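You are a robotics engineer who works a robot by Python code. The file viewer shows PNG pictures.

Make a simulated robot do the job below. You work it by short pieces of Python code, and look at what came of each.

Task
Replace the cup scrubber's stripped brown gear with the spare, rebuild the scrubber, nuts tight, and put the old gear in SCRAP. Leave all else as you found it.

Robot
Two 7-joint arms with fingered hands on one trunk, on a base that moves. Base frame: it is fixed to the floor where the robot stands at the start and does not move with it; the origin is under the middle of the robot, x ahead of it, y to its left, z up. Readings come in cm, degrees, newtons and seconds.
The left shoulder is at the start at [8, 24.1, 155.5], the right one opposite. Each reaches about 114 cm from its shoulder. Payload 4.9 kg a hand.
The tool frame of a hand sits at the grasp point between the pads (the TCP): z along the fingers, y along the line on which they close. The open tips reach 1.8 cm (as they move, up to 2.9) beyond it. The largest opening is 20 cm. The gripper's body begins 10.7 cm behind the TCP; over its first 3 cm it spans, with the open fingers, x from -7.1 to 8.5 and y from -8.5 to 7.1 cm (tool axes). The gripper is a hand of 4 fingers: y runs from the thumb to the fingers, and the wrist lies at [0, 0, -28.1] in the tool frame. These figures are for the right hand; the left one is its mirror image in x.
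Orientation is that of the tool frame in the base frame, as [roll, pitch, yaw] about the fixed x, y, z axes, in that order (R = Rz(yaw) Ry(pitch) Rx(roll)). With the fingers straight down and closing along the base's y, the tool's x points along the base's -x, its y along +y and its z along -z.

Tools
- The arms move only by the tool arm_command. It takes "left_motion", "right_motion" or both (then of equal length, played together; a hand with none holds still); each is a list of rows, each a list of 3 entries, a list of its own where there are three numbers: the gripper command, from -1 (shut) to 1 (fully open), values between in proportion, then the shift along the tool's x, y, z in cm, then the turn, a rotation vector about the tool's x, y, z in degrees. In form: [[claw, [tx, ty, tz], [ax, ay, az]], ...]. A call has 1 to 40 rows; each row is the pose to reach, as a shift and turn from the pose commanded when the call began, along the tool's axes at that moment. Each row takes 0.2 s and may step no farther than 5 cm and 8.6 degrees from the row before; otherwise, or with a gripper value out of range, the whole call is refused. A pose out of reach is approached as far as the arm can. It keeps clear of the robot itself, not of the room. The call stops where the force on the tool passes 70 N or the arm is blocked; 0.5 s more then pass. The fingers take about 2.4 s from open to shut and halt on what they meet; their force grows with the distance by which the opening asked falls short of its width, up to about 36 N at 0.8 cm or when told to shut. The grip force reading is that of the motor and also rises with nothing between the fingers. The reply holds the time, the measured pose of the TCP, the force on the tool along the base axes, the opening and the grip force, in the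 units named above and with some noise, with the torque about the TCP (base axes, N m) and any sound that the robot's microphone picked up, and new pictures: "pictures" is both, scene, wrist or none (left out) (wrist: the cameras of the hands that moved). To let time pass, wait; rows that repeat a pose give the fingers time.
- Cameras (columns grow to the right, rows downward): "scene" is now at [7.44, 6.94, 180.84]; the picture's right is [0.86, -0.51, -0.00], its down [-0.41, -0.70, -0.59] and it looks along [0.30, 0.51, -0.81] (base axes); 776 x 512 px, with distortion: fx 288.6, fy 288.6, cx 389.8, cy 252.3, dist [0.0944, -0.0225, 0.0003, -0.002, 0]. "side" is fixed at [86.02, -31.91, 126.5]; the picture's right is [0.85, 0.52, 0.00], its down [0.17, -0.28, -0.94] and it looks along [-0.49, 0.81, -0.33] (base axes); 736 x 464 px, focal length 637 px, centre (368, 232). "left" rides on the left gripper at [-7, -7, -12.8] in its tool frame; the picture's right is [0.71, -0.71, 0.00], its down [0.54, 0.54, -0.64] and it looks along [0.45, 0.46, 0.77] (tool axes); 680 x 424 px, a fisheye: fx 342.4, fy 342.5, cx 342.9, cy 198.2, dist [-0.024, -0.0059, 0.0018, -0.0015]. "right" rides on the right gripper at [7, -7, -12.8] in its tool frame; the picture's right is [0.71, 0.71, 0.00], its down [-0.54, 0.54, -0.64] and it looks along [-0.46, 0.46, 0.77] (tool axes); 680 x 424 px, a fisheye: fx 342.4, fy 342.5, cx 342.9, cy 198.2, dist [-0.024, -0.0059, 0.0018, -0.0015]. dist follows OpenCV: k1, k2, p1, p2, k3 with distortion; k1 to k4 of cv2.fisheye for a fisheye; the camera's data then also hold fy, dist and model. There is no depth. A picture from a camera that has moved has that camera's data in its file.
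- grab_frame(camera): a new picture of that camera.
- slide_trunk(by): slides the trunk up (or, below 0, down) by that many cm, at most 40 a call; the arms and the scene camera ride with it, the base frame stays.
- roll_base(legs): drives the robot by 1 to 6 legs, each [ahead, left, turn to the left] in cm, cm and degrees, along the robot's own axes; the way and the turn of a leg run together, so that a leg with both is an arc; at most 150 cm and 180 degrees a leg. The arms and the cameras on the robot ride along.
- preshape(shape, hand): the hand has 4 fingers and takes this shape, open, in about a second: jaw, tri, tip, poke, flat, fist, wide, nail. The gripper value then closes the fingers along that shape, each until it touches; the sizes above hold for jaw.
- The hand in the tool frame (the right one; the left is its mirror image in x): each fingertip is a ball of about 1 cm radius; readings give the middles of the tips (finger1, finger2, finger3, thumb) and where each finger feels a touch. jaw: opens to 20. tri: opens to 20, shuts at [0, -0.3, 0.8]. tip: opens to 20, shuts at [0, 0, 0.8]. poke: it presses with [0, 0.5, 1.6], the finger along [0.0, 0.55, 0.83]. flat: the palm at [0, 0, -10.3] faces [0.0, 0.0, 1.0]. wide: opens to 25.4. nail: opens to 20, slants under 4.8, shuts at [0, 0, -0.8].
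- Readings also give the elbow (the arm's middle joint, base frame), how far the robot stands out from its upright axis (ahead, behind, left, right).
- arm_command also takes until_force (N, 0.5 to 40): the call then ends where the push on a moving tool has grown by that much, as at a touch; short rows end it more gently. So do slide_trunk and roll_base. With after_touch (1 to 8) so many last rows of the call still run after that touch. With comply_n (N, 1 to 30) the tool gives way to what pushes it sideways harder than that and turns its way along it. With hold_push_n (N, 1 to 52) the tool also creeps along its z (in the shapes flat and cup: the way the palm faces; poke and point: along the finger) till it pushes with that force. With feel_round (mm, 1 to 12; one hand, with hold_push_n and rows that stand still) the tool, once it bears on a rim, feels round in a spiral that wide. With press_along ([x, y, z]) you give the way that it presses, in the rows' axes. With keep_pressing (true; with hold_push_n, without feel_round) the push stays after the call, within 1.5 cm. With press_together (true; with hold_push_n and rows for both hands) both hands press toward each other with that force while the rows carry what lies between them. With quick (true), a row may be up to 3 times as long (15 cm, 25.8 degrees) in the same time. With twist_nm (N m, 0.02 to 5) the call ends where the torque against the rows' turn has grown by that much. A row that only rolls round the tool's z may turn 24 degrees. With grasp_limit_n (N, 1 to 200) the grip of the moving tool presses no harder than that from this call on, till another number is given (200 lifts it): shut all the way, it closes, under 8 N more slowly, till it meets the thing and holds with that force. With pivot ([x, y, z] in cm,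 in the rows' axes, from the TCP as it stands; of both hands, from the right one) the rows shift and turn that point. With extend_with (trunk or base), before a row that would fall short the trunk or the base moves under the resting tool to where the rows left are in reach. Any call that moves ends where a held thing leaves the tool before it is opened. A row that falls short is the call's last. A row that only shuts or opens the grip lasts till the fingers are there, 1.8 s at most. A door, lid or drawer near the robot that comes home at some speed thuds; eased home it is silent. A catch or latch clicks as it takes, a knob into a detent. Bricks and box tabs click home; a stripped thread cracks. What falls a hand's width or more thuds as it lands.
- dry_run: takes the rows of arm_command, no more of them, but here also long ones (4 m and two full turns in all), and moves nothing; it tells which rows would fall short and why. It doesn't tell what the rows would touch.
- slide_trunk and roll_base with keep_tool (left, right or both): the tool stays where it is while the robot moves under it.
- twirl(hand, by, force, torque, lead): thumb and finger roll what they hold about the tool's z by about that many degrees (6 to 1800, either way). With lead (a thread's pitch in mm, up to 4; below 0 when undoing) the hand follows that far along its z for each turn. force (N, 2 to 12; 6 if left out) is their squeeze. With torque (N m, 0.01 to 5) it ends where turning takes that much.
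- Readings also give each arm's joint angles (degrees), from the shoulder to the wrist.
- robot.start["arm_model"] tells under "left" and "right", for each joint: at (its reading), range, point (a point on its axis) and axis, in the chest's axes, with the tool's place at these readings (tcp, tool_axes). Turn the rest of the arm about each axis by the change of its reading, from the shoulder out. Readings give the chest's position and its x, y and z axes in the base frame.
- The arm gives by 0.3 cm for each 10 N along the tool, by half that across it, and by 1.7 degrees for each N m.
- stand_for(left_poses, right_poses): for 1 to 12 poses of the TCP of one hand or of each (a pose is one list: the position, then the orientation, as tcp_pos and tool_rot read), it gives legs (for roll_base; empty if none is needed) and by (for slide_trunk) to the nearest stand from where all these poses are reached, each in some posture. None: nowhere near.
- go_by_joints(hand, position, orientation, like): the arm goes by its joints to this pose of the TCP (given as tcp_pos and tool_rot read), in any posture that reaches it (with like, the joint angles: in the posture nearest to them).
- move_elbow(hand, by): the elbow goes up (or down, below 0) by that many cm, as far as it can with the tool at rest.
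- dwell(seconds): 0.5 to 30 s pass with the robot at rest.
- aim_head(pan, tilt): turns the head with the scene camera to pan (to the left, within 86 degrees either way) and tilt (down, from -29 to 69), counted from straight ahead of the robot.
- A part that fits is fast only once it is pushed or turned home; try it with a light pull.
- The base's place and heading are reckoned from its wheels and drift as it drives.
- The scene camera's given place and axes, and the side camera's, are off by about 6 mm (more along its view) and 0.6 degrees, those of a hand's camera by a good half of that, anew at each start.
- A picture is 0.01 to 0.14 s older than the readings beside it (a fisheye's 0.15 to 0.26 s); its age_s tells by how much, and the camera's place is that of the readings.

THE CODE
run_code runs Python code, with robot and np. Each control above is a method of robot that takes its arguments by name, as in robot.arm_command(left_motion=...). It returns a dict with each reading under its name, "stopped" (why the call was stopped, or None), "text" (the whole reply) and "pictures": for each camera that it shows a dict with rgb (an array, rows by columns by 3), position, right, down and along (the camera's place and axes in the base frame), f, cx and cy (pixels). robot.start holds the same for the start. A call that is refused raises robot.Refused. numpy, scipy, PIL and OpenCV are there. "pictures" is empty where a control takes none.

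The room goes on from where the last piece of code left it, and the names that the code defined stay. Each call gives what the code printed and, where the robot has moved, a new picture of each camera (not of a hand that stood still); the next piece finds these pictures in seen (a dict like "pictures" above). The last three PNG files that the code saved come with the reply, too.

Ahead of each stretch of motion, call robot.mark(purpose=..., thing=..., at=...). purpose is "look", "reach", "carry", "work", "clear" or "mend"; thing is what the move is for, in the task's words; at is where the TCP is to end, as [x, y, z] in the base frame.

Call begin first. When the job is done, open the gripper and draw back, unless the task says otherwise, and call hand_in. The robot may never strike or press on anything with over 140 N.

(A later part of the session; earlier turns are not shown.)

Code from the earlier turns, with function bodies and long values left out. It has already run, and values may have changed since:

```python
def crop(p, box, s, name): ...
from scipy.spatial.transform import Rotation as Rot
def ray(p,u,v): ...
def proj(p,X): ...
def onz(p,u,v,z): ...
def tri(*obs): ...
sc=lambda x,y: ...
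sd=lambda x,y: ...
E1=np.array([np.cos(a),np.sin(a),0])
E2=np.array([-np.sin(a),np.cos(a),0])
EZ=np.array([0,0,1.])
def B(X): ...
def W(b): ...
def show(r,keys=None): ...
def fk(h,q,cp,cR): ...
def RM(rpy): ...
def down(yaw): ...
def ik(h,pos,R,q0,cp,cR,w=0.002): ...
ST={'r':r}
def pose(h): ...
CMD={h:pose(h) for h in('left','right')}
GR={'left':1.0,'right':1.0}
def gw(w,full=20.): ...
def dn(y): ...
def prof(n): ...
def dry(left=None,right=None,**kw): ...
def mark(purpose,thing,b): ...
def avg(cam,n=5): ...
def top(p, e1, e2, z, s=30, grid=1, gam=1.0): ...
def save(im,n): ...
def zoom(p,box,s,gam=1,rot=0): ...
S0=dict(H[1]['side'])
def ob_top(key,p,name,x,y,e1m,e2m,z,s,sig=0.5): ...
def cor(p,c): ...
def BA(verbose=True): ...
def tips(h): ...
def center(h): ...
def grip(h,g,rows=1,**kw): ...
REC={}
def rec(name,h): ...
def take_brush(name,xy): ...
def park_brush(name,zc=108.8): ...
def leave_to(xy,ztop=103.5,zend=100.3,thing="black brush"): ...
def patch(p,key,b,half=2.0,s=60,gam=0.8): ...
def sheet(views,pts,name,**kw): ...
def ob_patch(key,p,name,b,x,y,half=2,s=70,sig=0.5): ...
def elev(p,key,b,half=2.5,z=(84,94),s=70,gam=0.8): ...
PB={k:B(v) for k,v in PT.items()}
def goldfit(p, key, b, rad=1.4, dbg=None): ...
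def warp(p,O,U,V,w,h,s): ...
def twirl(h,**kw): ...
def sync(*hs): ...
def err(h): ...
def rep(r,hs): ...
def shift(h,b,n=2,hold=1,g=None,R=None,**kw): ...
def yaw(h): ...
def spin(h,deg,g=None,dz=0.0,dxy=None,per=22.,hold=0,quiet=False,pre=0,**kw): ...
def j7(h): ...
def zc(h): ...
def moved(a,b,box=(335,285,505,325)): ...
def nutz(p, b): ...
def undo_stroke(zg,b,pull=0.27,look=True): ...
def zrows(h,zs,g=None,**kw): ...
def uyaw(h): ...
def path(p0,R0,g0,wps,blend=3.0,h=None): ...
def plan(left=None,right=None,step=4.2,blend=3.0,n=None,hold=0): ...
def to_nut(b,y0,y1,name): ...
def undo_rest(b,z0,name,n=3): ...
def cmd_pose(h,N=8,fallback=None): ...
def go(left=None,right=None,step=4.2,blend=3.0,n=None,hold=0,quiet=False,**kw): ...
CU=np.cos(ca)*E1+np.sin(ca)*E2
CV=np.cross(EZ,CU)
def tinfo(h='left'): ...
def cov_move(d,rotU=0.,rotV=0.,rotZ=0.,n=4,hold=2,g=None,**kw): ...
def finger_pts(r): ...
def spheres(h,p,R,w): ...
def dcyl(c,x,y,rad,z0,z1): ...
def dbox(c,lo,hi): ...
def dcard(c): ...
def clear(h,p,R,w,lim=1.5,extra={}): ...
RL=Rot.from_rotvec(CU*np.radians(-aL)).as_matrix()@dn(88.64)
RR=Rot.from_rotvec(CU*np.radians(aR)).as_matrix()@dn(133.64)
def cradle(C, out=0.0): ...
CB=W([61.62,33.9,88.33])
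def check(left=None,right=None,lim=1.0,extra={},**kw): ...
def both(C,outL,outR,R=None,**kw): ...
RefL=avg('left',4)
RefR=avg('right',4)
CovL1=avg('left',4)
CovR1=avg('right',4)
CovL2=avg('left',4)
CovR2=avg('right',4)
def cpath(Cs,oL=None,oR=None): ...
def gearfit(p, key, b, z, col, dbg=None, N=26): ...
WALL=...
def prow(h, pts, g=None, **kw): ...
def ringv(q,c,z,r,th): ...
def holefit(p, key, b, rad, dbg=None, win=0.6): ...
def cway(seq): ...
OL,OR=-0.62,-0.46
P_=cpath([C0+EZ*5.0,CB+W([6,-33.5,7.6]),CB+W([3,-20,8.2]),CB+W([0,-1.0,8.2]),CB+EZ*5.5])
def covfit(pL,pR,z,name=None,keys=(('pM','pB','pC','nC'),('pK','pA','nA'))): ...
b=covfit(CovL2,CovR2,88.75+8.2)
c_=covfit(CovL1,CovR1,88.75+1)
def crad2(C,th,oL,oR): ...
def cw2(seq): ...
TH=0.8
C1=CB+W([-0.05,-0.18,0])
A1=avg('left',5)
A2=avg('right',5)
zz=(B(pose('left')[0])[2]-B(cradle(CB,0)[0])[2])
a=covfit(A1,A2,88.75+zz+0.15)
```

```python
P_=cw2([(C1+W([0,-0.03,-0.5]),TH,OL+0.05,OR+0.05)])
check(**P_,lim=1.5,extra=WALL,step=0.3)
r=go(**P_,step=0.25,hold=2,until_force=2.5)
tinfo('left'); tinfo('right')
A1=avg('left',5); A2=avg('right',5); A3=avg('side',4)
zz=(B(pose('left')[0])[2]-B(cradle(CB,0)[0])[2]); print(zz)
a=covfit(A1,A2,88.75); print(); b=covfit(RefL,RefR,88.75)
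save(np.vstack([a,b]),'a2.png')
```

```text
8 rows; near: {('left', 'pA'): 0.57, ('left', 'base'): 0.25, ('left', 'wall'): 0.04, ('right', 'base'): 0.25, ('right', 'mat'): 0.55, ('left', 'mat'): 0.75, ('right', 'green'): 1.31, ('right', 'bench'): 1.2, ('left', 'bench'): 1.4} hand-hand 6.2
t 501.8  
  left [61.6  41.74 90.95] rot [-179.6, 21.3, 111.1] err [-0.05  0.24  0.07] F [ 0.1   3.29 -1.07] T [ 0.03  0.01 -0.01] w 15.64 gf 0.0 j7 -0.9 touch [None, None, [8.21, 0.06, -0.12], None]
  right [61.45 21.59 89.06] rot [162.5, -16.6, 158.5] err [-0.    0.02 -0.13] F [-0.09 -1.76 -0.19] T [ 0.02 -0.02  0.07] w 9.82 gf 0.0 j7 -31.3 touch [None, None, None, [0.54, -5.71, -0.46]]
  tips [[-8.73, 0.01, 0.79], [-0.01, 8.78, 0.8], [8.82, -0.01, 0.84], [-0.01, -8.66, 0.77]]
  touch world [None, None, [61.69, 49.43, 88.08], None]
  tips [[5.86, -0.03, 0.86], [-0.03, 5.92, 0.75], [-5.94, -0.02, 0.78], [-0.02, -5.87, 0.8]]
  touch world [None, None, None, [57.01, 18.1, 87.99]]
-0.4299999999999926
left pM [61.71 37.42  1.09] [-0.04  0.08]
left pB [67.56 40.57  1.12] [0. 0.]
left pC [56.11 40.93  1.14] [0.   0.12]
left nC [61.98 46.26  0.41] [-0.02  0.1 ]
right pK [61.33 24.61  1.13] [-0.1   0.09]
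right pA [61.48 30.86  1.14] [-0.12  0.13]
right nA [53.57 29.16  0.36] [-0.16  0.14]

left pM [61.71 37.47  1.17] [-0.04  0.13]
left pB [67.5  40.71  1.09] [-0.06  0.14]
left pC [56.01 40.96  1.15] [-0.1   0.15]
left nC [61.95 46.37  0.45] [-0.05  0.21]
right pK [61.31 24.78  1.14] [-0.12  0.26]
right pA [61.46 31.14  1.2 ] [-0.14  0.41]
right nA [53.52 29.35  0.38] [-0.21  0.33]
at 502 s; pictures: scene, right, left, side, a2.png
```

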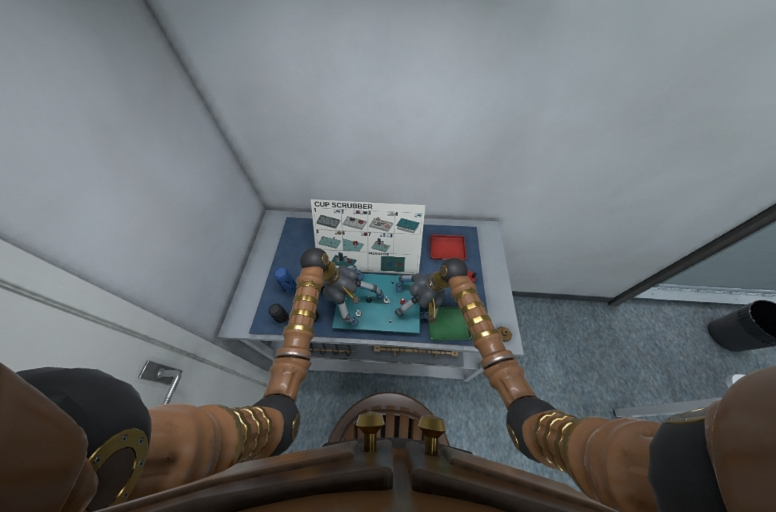

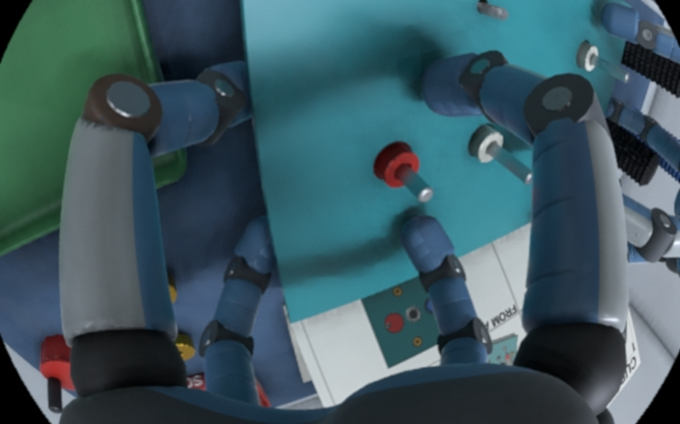

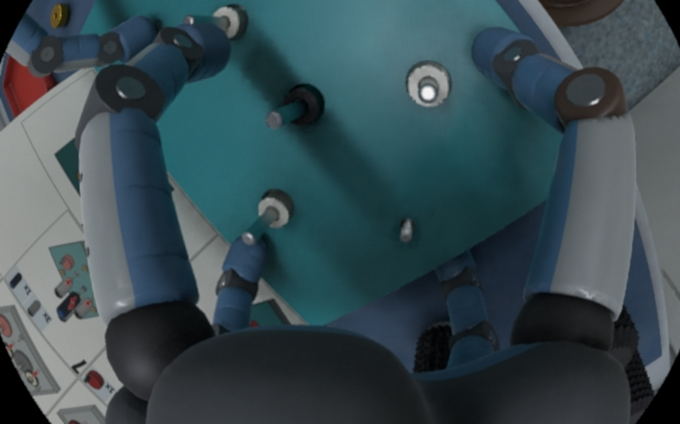

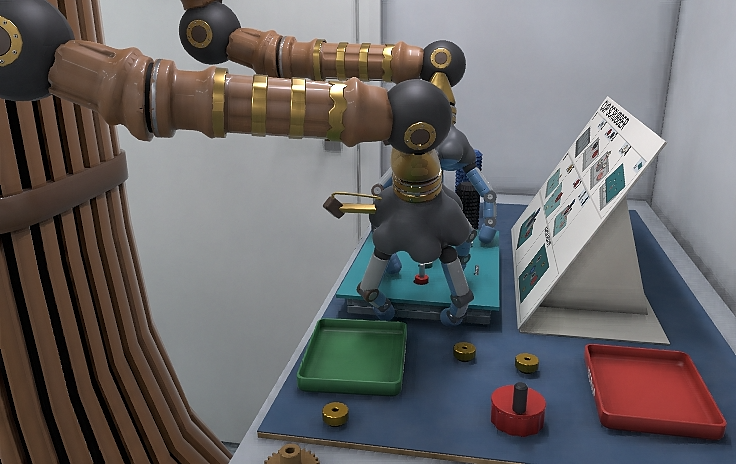

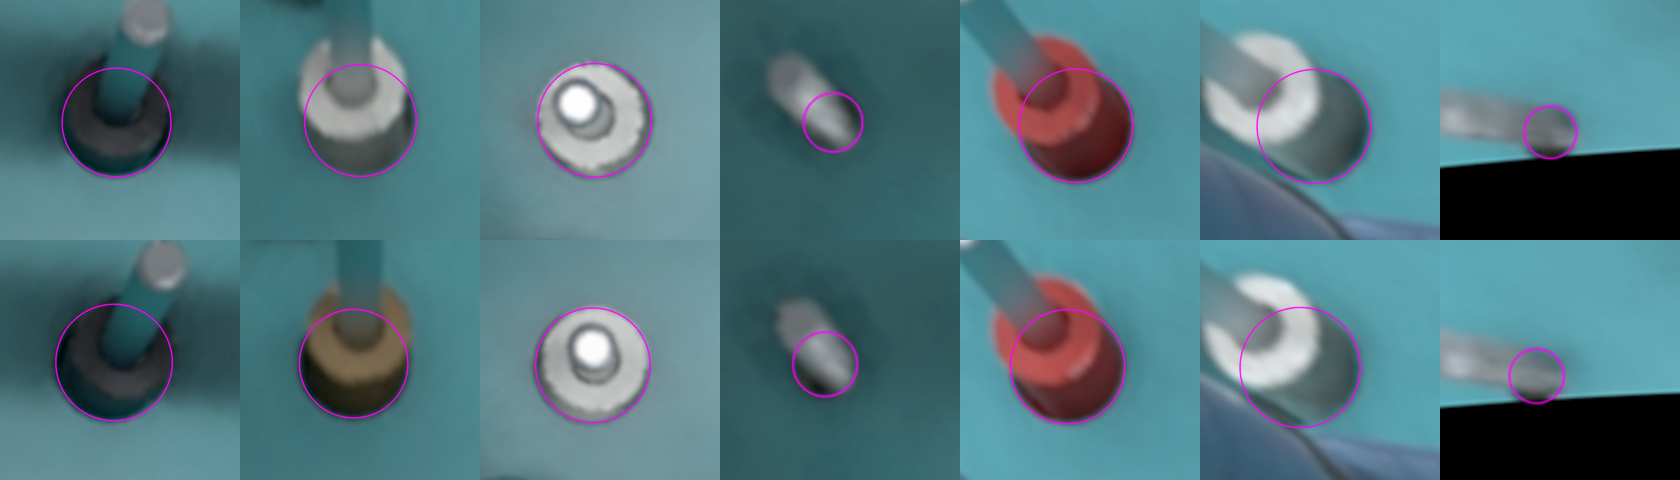

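```python
C2=C1+W([0,-0.03,-0.45])
wl=[crad2(C2,TH,0.95,1.0),crad2(C2+EZ*3,TH,1.15,1.1),crad2(C2+EZ*9,TH,1.15,1.1)]
NP={k:B(REC[k+'_park']['pose'][0]) for k in('nA','nB','nC')}; print(NP)
A3=avg('side',6); dbg=[]
for k in NP: print(k,goldfit(A3,'side',[NP[k][0],NP[k][1],86.52],dbg=dbg))
save(np.hstack(dbg),'a1.png')
P1=dict(left=[w[0] for w in wl[:2]],right=[w[1] for w in wl[:2]])
check(**P1,lim=1.5,extra=WALL,step=1.0,blend=0.4)
for k in('nA_thread','nB_thread','nC_thread','nA_above','nB_above','nC_above'): print(k,B(REC[k]['pose'][0]),REC[k]['q'])
```

```text
{'nA': array([54.84, -5.29, 86.95]), 'nB': array([75.53,  8.51, 87.15]), 'nC': array([68.14,  9.92, 87.12])}
nA [54.918 -5.274  1.487]
nB [75.561  8.373  1.493]
nC [68.045  9.831  1.399]
8 rows; near: {('left', 'pA'): 0.81, ('left', 'mat'): 0.76, ('left', 'bench'): 1.41, ('left', 'base'): 0.48, ('left', 'wall'): 0.3, ('right', 'mat'): 0.56, ('right', 'bench'): 1.21, ('right', 'green'): 0.09, ('right', 'base'): 0.48} hand-hand 6.7
nA_thread [53.62 29.18 91.21] [-19.0, -0.5, -15.6, 92.0, -0.2, -91.4, -163.1]
nB_thread [69.45 28.54 91.42] [17.0, 31.2, -73.2, 69.6, 30.1, -80.7, -143.7]
nC_thread [62.11 46.21 91.48] [-5.7, 45.4, -89.0, 61.1, 48.5, -70.9, -135.3]
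nA_above [53.66 29.03 93.53] [-18.9, -0.7, -15.6, 95.3, -0.3, -94.6, -163.1]
nB_above [69.32 28.56 93.64] [18.6, 31.2, -73.4, 73.6, 29.8, -83.9, -143.0]
nC_above [62.03 46.23 93.72] [-3.9, 48.9, -93.7, 65.3, 52.2, -71.4, -163.6]
at 502 s; pictures: a1.png
```

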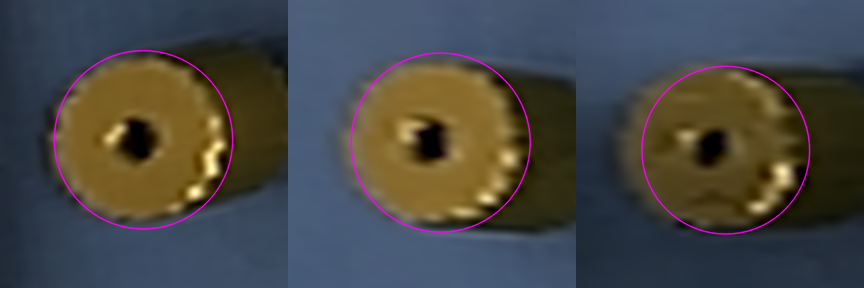

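```python
COV={'cover':lambda c:(lambda q:np.linalg.norm(np.maximum(np.abs(q)-np.array([11.23,15.72,0.3]),0)))(np.array([(W(c)-CB)@CU,(W(c)-CB)@CV,c[2]-88.45]))}
def rowsfrom(h,poses):
    p0,R0=CMD[h]
    return [[round(float(g),4),[round(float(c),4) for c in R0.T@(p-p0)],[round(float(c),4) for c in Rot.from_matrix(R0.T@R).as_rotvec(degrees=True)]] for p,R,g in poses]
seq=[(C2,TH,-0.15,-0.1),(C2+EZ*0.1,TH,0.4,0.35),(C2+EZ*0.45,TH,0.85,0.75),(C2+EZ*1.2,TH,1.05,1.0),(C2+EZ*2.6,TH,1.1,1.1),(C2+EZ*5,TH,1.1,1.1)]
for s in seq:
    a,b=crad2(*s); print(clear('left',a[0],a[1],15.6,1.2,{**WALL,**COV}),clear('right',b[0],b[1],10,1.2,{**WALL,**COV}))
```

```text
{'pA': 0.99, 'mat': 0.8, 'base': 0.66, 'wall': 0.48, 'cover': -0.18} {'mat': 0.6, 'green': 1.01, 'base': 0.57, 'cover': 0.18}
{'mat': 0.9, 'wall': 0.97, 'cover': 0.2} {'mat': 0.7, 'green': 0.6, 'base': 1.03, 'cover': 0.36}
{'cover': 0.4} {'mat': 1.05, 'green': 0.39, 'cover': 0.51}
{'cover': 0.36} {'green': 0.69, 'cover': 0.42}
{'cover': 0.55} {'cover': 0.57}
{} {}
at 502 s; pictures: none, as the robot has not moved
```

```python
def chain(pre,left=None,right=None,test=False,extra={},lim=1.5,step=4.2,blend=3.0,hold=1,n=None,**kw):
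    # pre: {hand:[(p,R,g)..]} rows as they are, then a flowing path from their end
    keep=dict(CMD); keepg=dict(GR); poses={}
    try:
        for h,v in pre.items(): CMD[h]=(v[-1][0],v[-1][1]); GR[h]=v[-1][2]
        if test: check(left,right,lim=lim,extra=extra,step=step,blend=blend,n=n)
        out,ends=plan(left,right,step,blend,n,hold)
        for h in ends:
            p0,R0=CMD[h]; poses[h]=list(pre[h])+[(p0+R0@np.array(t),R0@Rot.from_rotvec(a,degrees=True).as_matrix(),g) for g,t,a in out[h+'_motion']]
    finally: CMD.update(keep); GR.update(keepg)
    out={h+'_motion':rowsfrom(h,v) for h,v in poses.items()}
    if test: print(len(list(out.values())[0]),robot.dry_run(**out)['text']); return
    r=robot.arm_command(**out,**kw); ST['r']=r
    for h,(p,R,g) in ends.items(): GR[h]=g; CMD[h]=cmd_pose(h,fallback=None if r['stopped'] else (p,R))
    rep(r,list(ends)); return r
pre=dict(left=[(crad2(*s)[0][0],crad2(*s)[0][1],GR['left']) for s in seq],right=[(crad2(*s)[1][0],crad2(*s)[1][1],GR['right']) for s in seq])
eL,eR=pre['left'][-1][0],pre['right'][-1][0]
NPK={'nA':np.array([54.88,-5.28]),'nB':np.array([75.55,8.48]),'nC':np.array([68.1,9.93])}
PL=dict(left=[(eL+EZ*7,None,None),(W([59,55,108]),dn(70),gw(11)),(W([57,72,107]),dn(45),gw(7.5))],
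        right=[(eR+EZ*3,None,None),(W([67,12,96]),dn(170),gw(5.5)),(W([*NPK['nC'],93]),dn(190),gw(4.2)),(W([*NPK['nC'],89.6]),dn(190),None)])
chain(pre,**PL,test=True,extra={**COV},lim=2.5)
```

```text
14 rows; near: {} hand-hand 9.0
21 every row is in reach
left fingertips at the last pose, as now bent (base frame): [[23.4, 79.8, 106.2], [35.0, 84.3, 106.2], [30.5, 95.9, 106.2], [19.0, 91.3, 106.2]]
right fingertips at the last pose, as now bent (base frame): [[54.8, 30.9, 88.8], [56.8, 39.0, 88.8], [64.9, 37.0, 88.8], [62.9, 28.9, 88.8]]
at 502 s; pictures: scene, side
```

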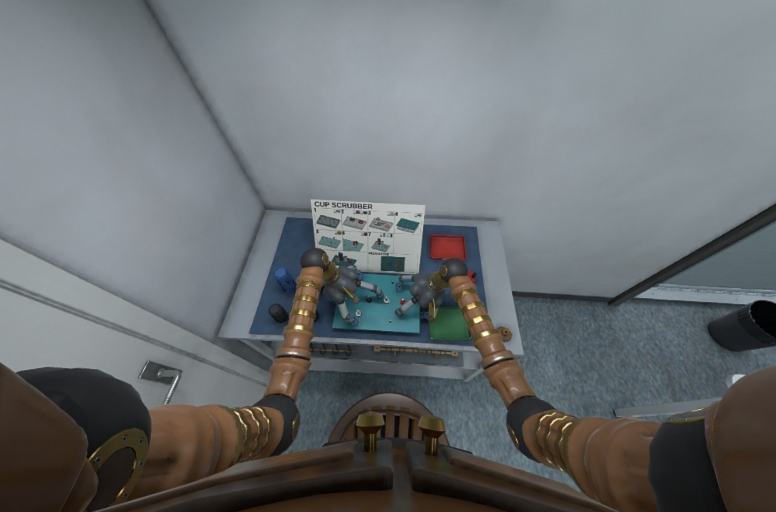

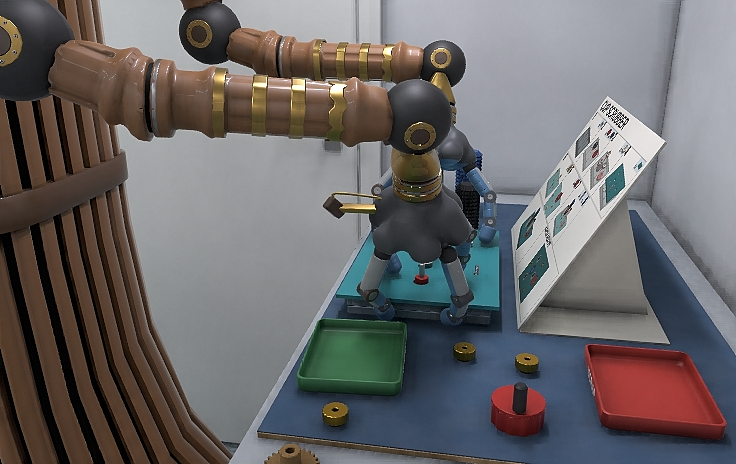

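```python
mark('reach','nut',[*NPK['nC'],87.0])
r=chain(pre,**PL)
A2=avg('right',4); A3=avg('side',4); dbg=[]
print(goldfit(A2,'right',[*NPK['nC'],86.52],dbg=dbg))
save(np.hstack(dbg),'a1.png')
save(np.vstack([zoom(A3,(320,200,520,340),5),zoom(S0,(320,200,520,340),5)]),'a2.png')
```

```text
t 507.3  
  left [ 56.9   72.08 107.  ] rot [-179.9, 0.3, 66.7] err [-0.1   0.08  0.  ] F [ 0.32 -0.55  0.1 ] T [ 0.03 -0.02  0.02] w 7.54 gf 0.0 j7 -72.0 touch None
  right [68.05  9.98 89.56] rot [-179.8, -0.2, -148.5] err [-0.05  0.05 -0.04] F [0.85 0.53 0.2 ] T [ 0.03 -0.04 -0.02] w 4.1 gf 0.1 j7 -63.2 touch None
[67.914 10.03   1.429]
at 507 s; pictures: scene, right, left, side, a1.png, a2.png
```

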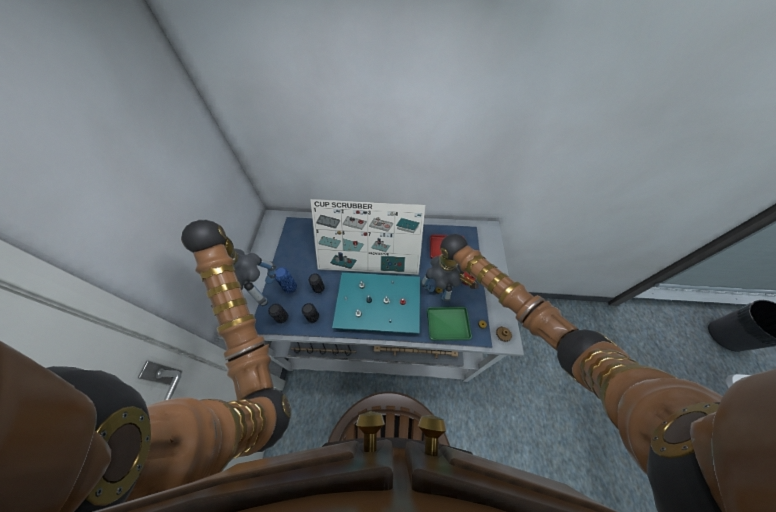

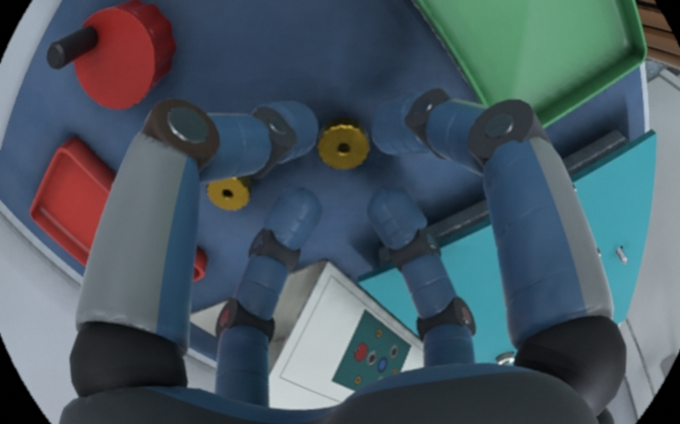

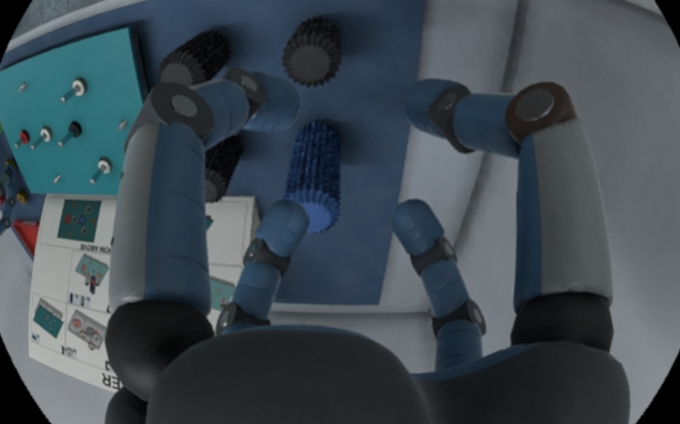

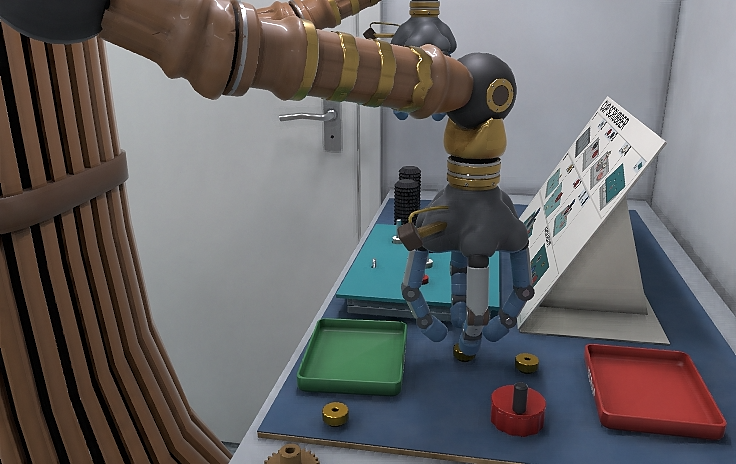

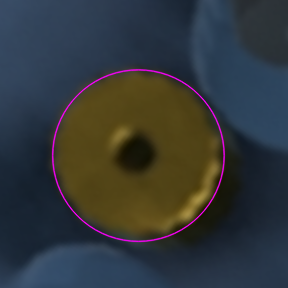

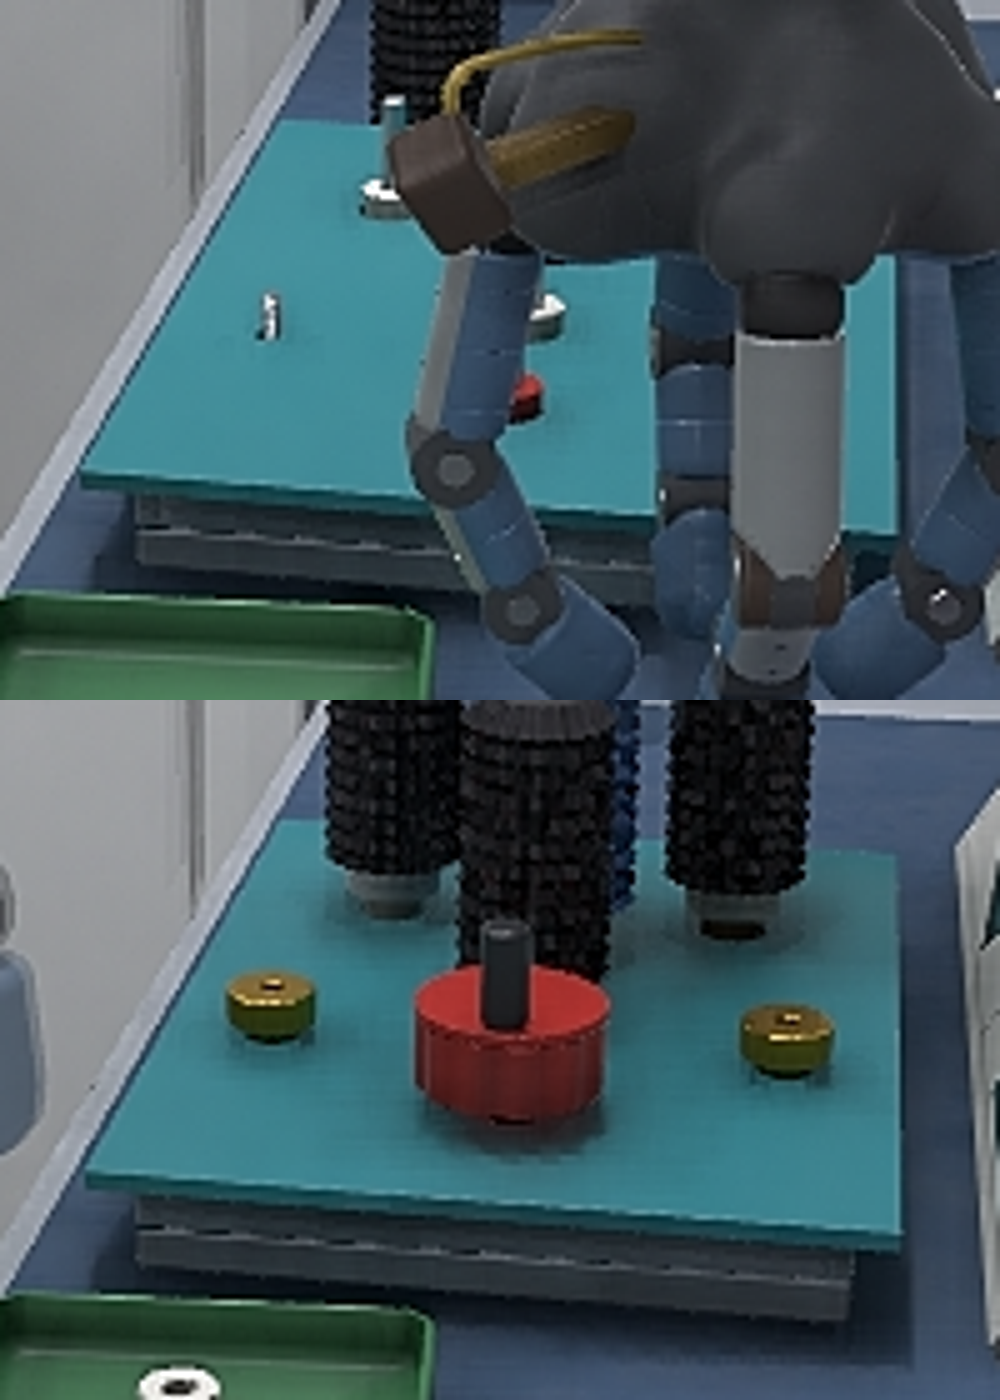

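```python
r=go(right=[(W([68.05,9.93,87.08]),None,None)],step=1.2,hold=1)
r=grip('right',-1,rows=2,grasp_limit_n=14); tinfo('right')
A2=avg('right',4)
save(np.hstack([zoom(p,(290,110,400,230),6,0.7) for p in (A2,REC['nC_above']['pic'])]),'a1.png')
```

```text
t 508.7  
  right [67.99  9.9  87.02] rot [-179.7, -0.2, -148.5] err [-0.06 -0.03 -0.06] F [ 0.53  0.54 -0.1 ] T [-0.02  0.02 -0.03] w 4.1 gf 0.0 j7 -64.3 touch None
t 510.2  
  right [68.02  9.89 86.99] rot [-179.7, -0.2, -148.5] err [-0.03 -0.04 -0.09] F [-0.2   0.11  0.34] T [ 0.   -0.02 -0.03] w 2.14 gf 9.6 j7 -64.3 touch [[1.29, -0.06, 0.76], [0.12, 1.35, 0.87], [-1.34, 0.11, 0.76], [-0.04, -1.23, 0.82]]
  centre [0.04 0.02 0.  ] [67.98  9.9  86.99] 1.98 1.98
  tips [[2.03, -0.03, 0.83], [0.01, 2.01, 0.77], [-1.95, -0.03, 0.85], [-0.02, -1.97, 0.84]]
  touch world [[66.76, 9.6, 86.23], [67.66, 11.19, 86.11], [69.32, 10.23, 86.22], [68.27, 8.68, 86.18]]
at 510 s; pictures: scene, right, side, a1.png
```

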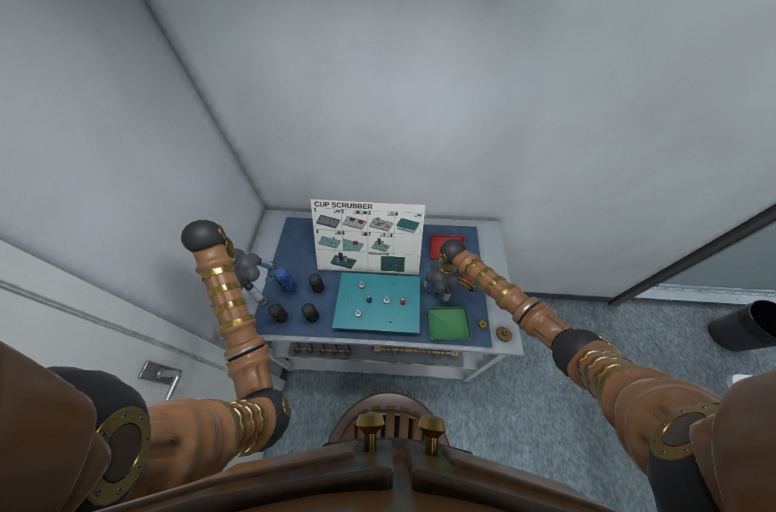

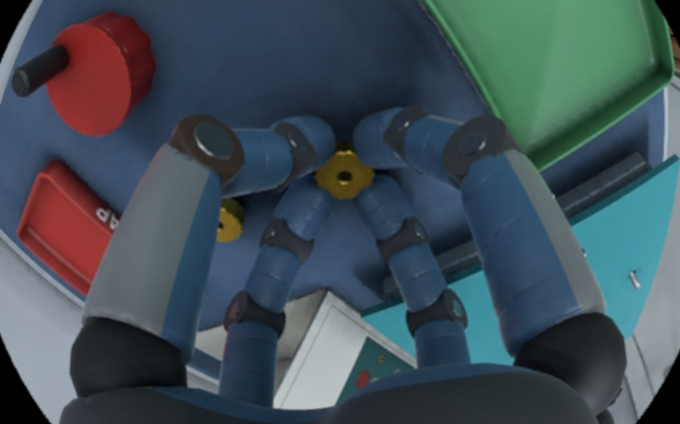

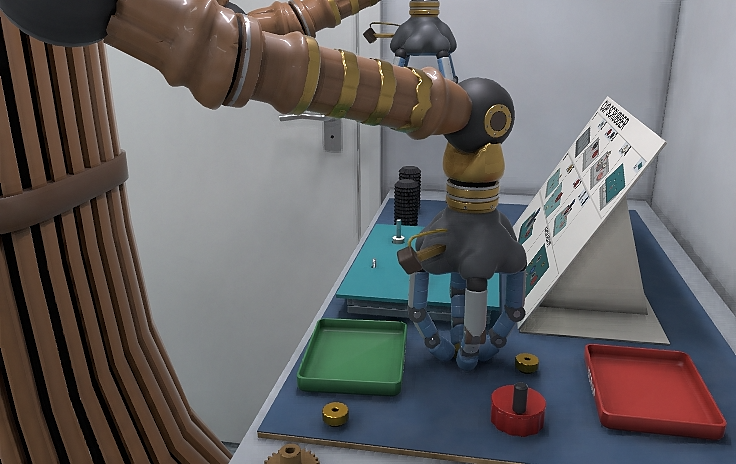

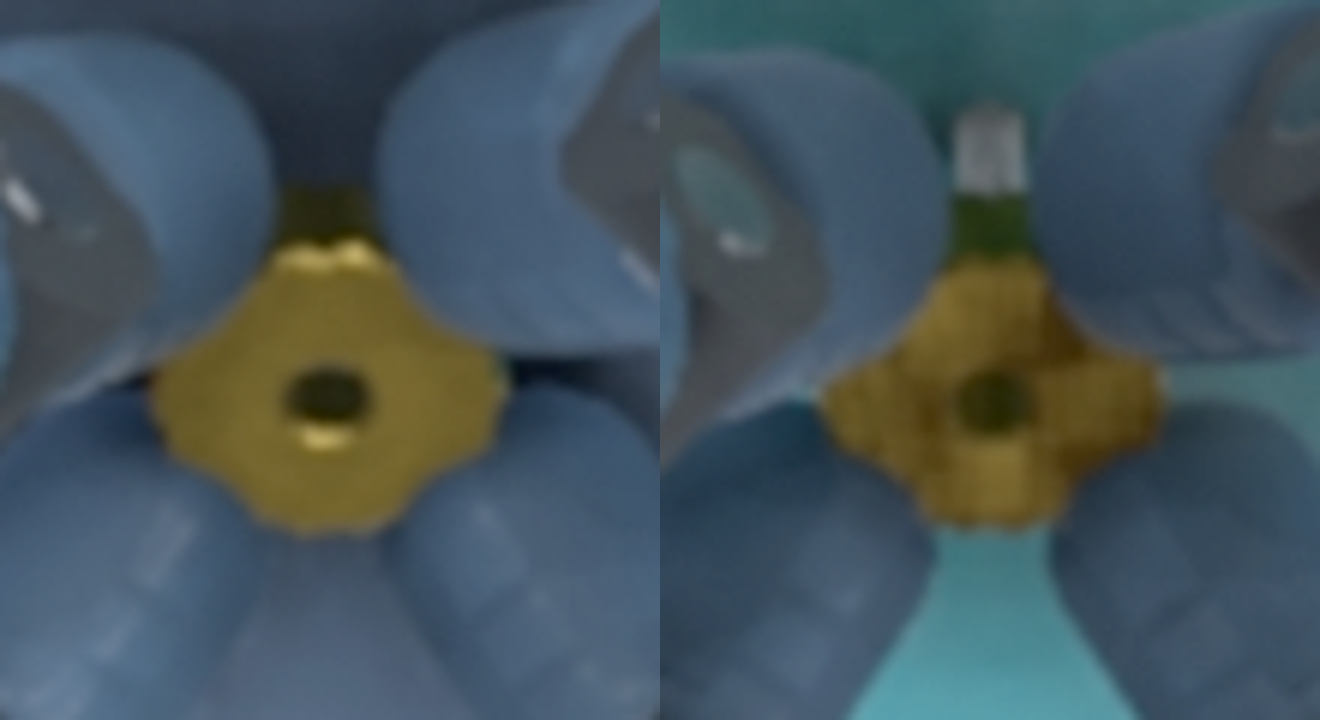

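```python
def yawof(R): 
    return np.degrees(np.arctan2(*(B(R[:,0])[[1,0]] if False else (R[:,0]@E2,R[:,0]@E1))))
for k in('nA_above','nB_above','nC_above'): print(k,yawof(REC[k]['pose'][1])%360,REC[k]['q'][6])
print(yawof(CMD['right'][1])%360,uyaw('right'))
y=yawof(REC['nC_above']['pose'][1])%360-7
c=B(CMD['right'][0])
PL=dict(right=[(W([c[0],c[1],97.5]),195,None),(W([62.02,46.2,98]),y-8,None),(W([62.02,46.2,92.85]),y,None)])
check(**PL,extra=COV,lim=2.5); dry(**PL)
```

```text
nA_above 287.0 -163.1
nB_above 281.2 -143.0
nC_above 330.0 -163.6
190.0 190.0
22 rows; near: {('right', 'mat'): 1.14, ('right', 'bench'): 1.79, ('right', 'cover'): 1.96, ('right', 'studnC'): 1.47} hand-hand 11.8
22 rows; every row is in reach
right fingertips at the last pose, as now bent (base frame): [[43.0, 65.1, 92.0], [40.5, 63.6, 92.0], [39.1, 66.1, 92.0], [41.6, 67.5, 92.0]]
at 510 s; pictures: scene, side
```

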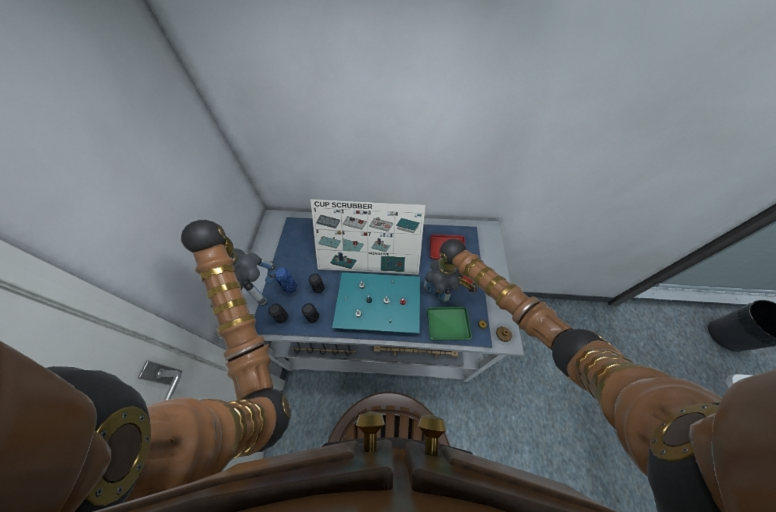

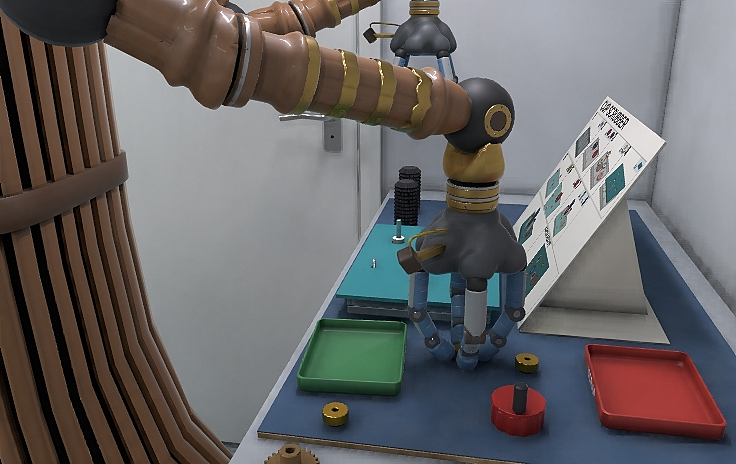

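```python
mark('carry','nut',[62.02,46.2,91.25])
PL=dict(right=[(W([c[0],c[1],97.5]),210,None),(W([62.02,46.2,98]),302,None),(W([62.02,46.2,92.85]),312,None)])
r=go(**PL,hold=2)
print(center('right'), r['right_joint angles'])
A2=avg('right',5); A3=avg('side',5)
def nutview(A2,A3,k,ref):
    save(np.hstack([zoom(p,(290,110,400,230),6,0.7) for p in (A2,ref)]),'a1.png')
    save(elev(A3,'side',PB[k],half=3.5,z=(87,94),s=80),'a2.png')
nutview(A2,A3,'nC',REC['nC_above']['pic'])
```

```text
t 515.3  
  right [62.06 46.19 93.01] rot [179.9, 0.0, -26.7] err [-0.02  0.01  0.22] F [ 0.01 -0.09 -0.58] T [-0.02  0.02  0.  ] w 2.08 gf 9.2 j7 -145.3 touch [[1.33, -0.05, 0.87], [-0.08, 1.27, 0.76], [-1.24, 0.0, 0.75], [-0.14, -1.3, 0.76]]
(array([-0.01,  0.04,  0.  ]), array([62.02, 46.18, 93.01]), np.float64(2.07), np.float64(2.01)) [-4.3, 49.9, -95.8, 64.3, 54.2, -69.6, -145.3]
at 515 s; pictures: scene, right, side, a1.png, a2.png
```

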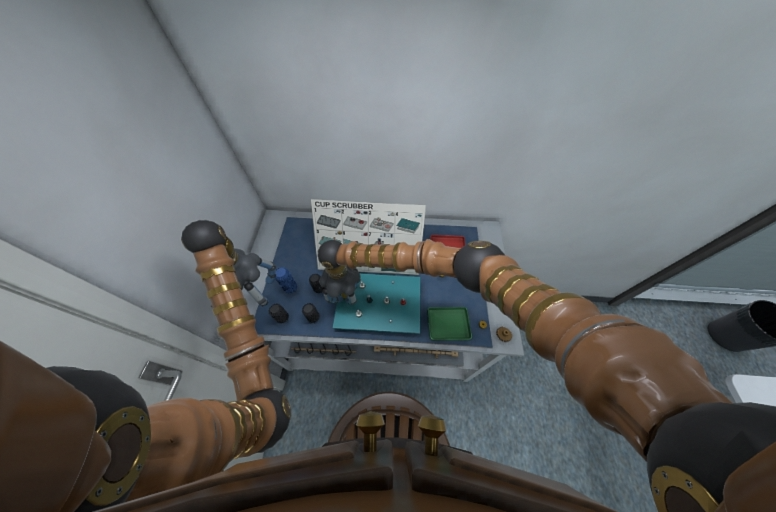

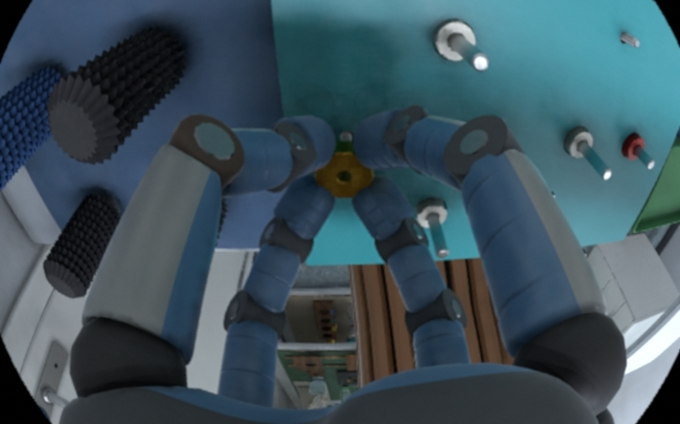

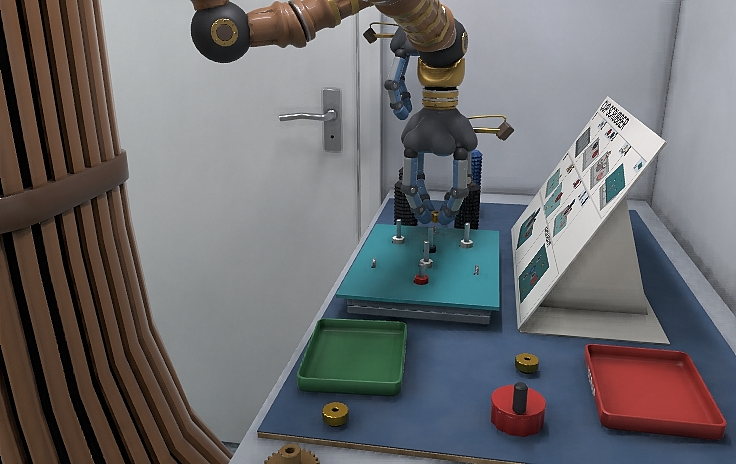

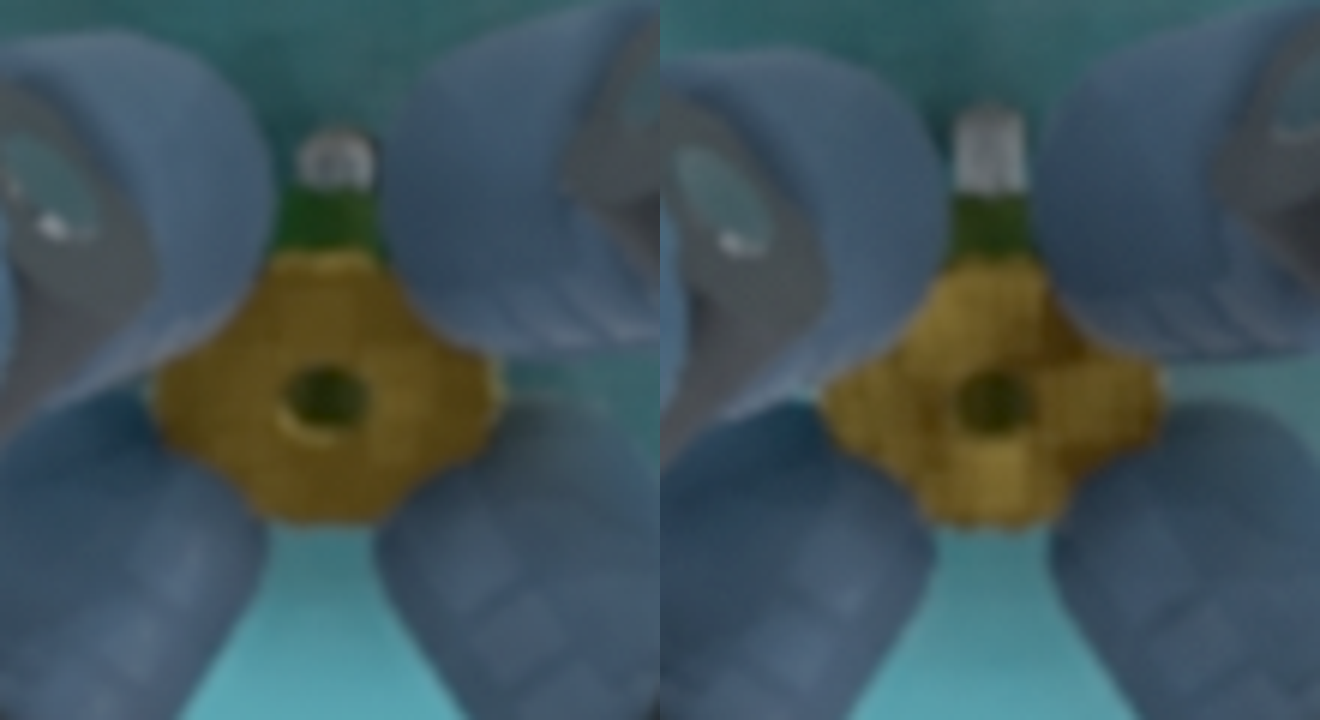

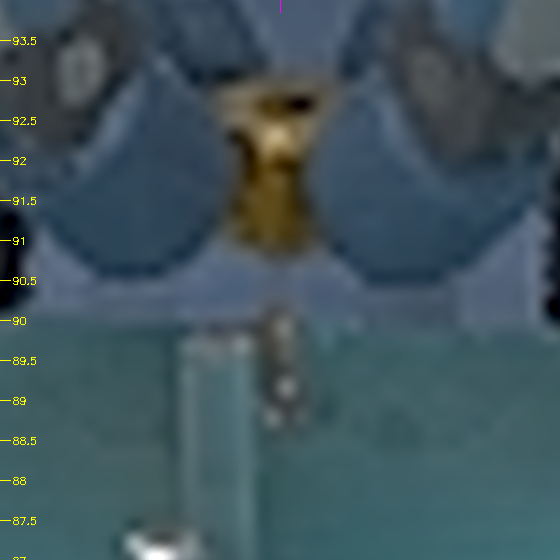

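```python
r=prow('right',[(0.06,-0.08,-z) for z in (0.15,0.35,0.55,0.75,1.0,1.25,1.45,1.6,1.75,1.9,2.0)],until_force=3)
print(center('right')); print(r['text'][-200:])
A2=avg('right',5); A3=avg('side',5)
nutview(A2,A3,'nC',REC['nC_thread']['pic'])
```

```text
t 516.9 STOP: stopped in row 6 (right hand): the force on the tool changed by as much as was asked; the commanded pose now l 
  right [62.32 45.99 92.14] rot [179.9, 0.0, -26.7] err [ 0.22 -0.08 -0.01] F [ 0.43 -0.27 -0.3 ] T [-0.   -0.01  0.  ] w 2.15 gf 11.5 j7 -146.1 touch [[1.31, -0.09, 0.84], [0.0, 1.26, 0.85], [-1.23, 0.11, 0.8], [-0.1, -1.28, 0.86]]
(array([-0.04,  0.01,  0.  ]), array([62.29, 46.02, 92.14]), np.float64(2.12), np.float64(1.93))
029, 1.0]]
head pan, tilt: [3.0, 58.0]
stopped in row 6 (right hand): the force on the tool changed by as much as was asked; the commanded pose now lies on the row's line, as far along as the tool got
at 517 s; pictures: scene, right, side, a1.png, a2.png
```

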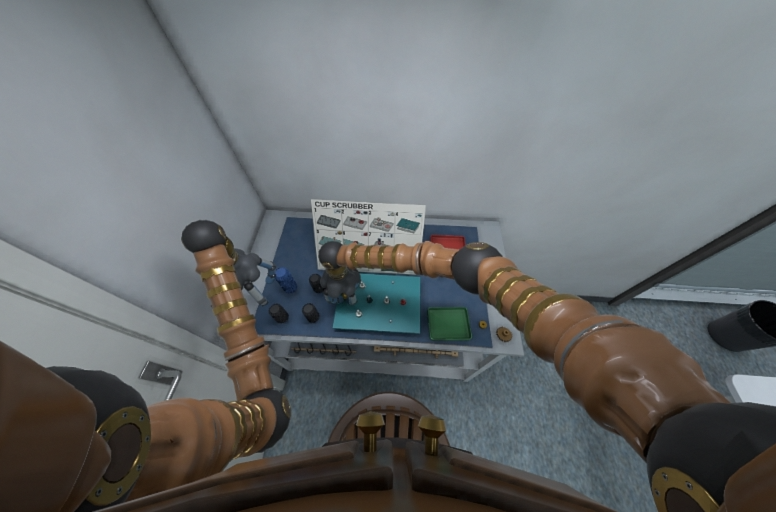

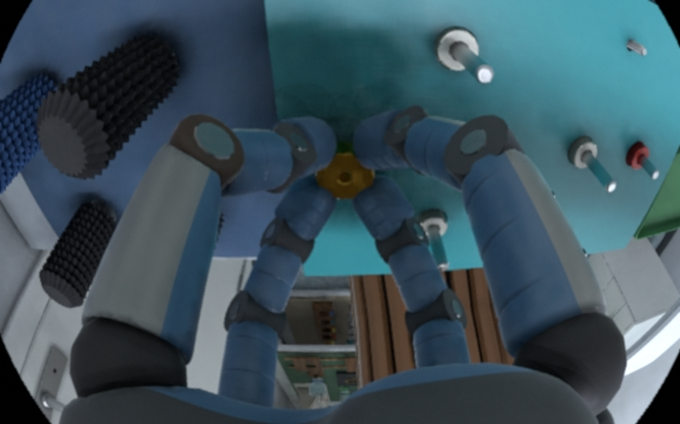

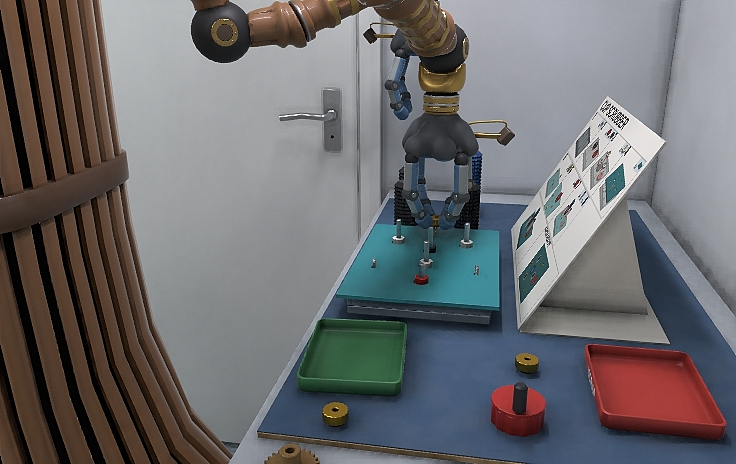

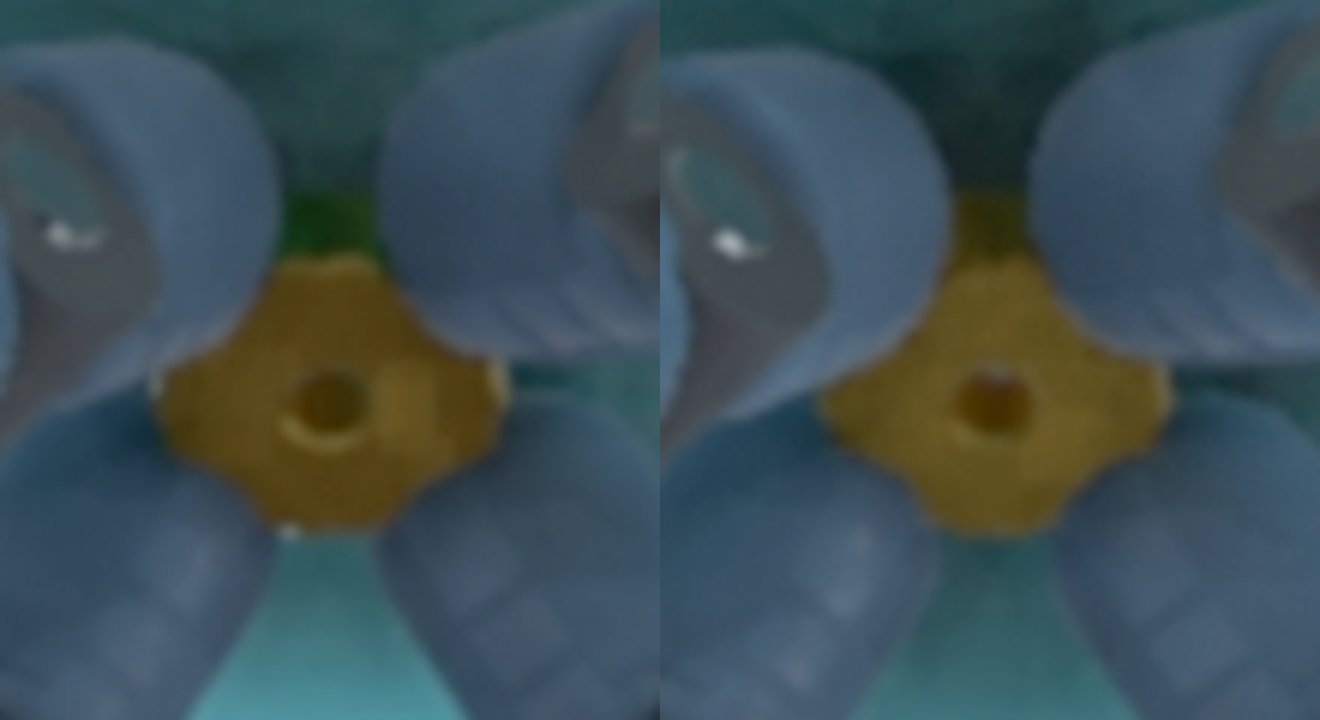

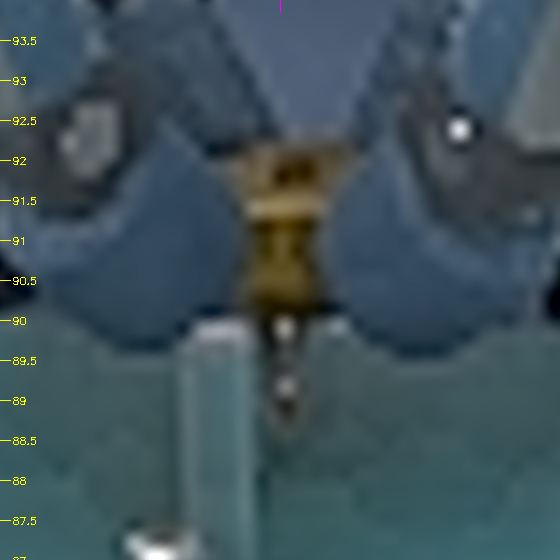

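```python
mark('work','nut',[62.1,46.15,91.25])
r=prow('right',[(-0.04,0.035,0),(-0.08,0.07,0),(-0.12,0.1,0),(-0.15,0.13,0),(-0.15,0.13,0),(-0.15,0.13,0),(-0.15,0.13,0),(-0.15,0.13,0)],hold_push_n=2)
print(center('right')); print(r['text'][-200:])
A2=avg('right',5); A3=avg('side',5)
nutview(A2,A3,'nC',REC['nC_thread']['pic'])
```

```text
t 518.7  
  right [61.98 46.19 91.87] rot [179.9, 0.0, -26.7] err [-0.05 -0.04 -0.06] F [-0.72 -0.39 -0.5 ] T [-0.01  0.03  0.  ] w 2.07 gf 10.0 j7 -146.1 touch [[1.33, -0.05, 0.83], [0.0, 1.36, 0.9], [-1.31, 0.07, 0.76], [-0.11, -1.27, 0.8]]
(array([0.  , 0.07, 0.  ]), array([61.93, 46.14, 91.87]), np.float64(2.04), np.float64(2.2))
20.9]
stands out: [66.3, 30.0, 52.5, 32.3]
chest position: [-1.85, 29.42, 167.19]
chest axes: [[0.9355, 0.3532, -0.0035], [-0.3532, 0.9355, -0.0016], [0.0027, 0.0028, 1.0]]
head pan, tilt: [3.0, 58.0]
at 519 s; pictures: scene, side, a1.png, a2.png
```

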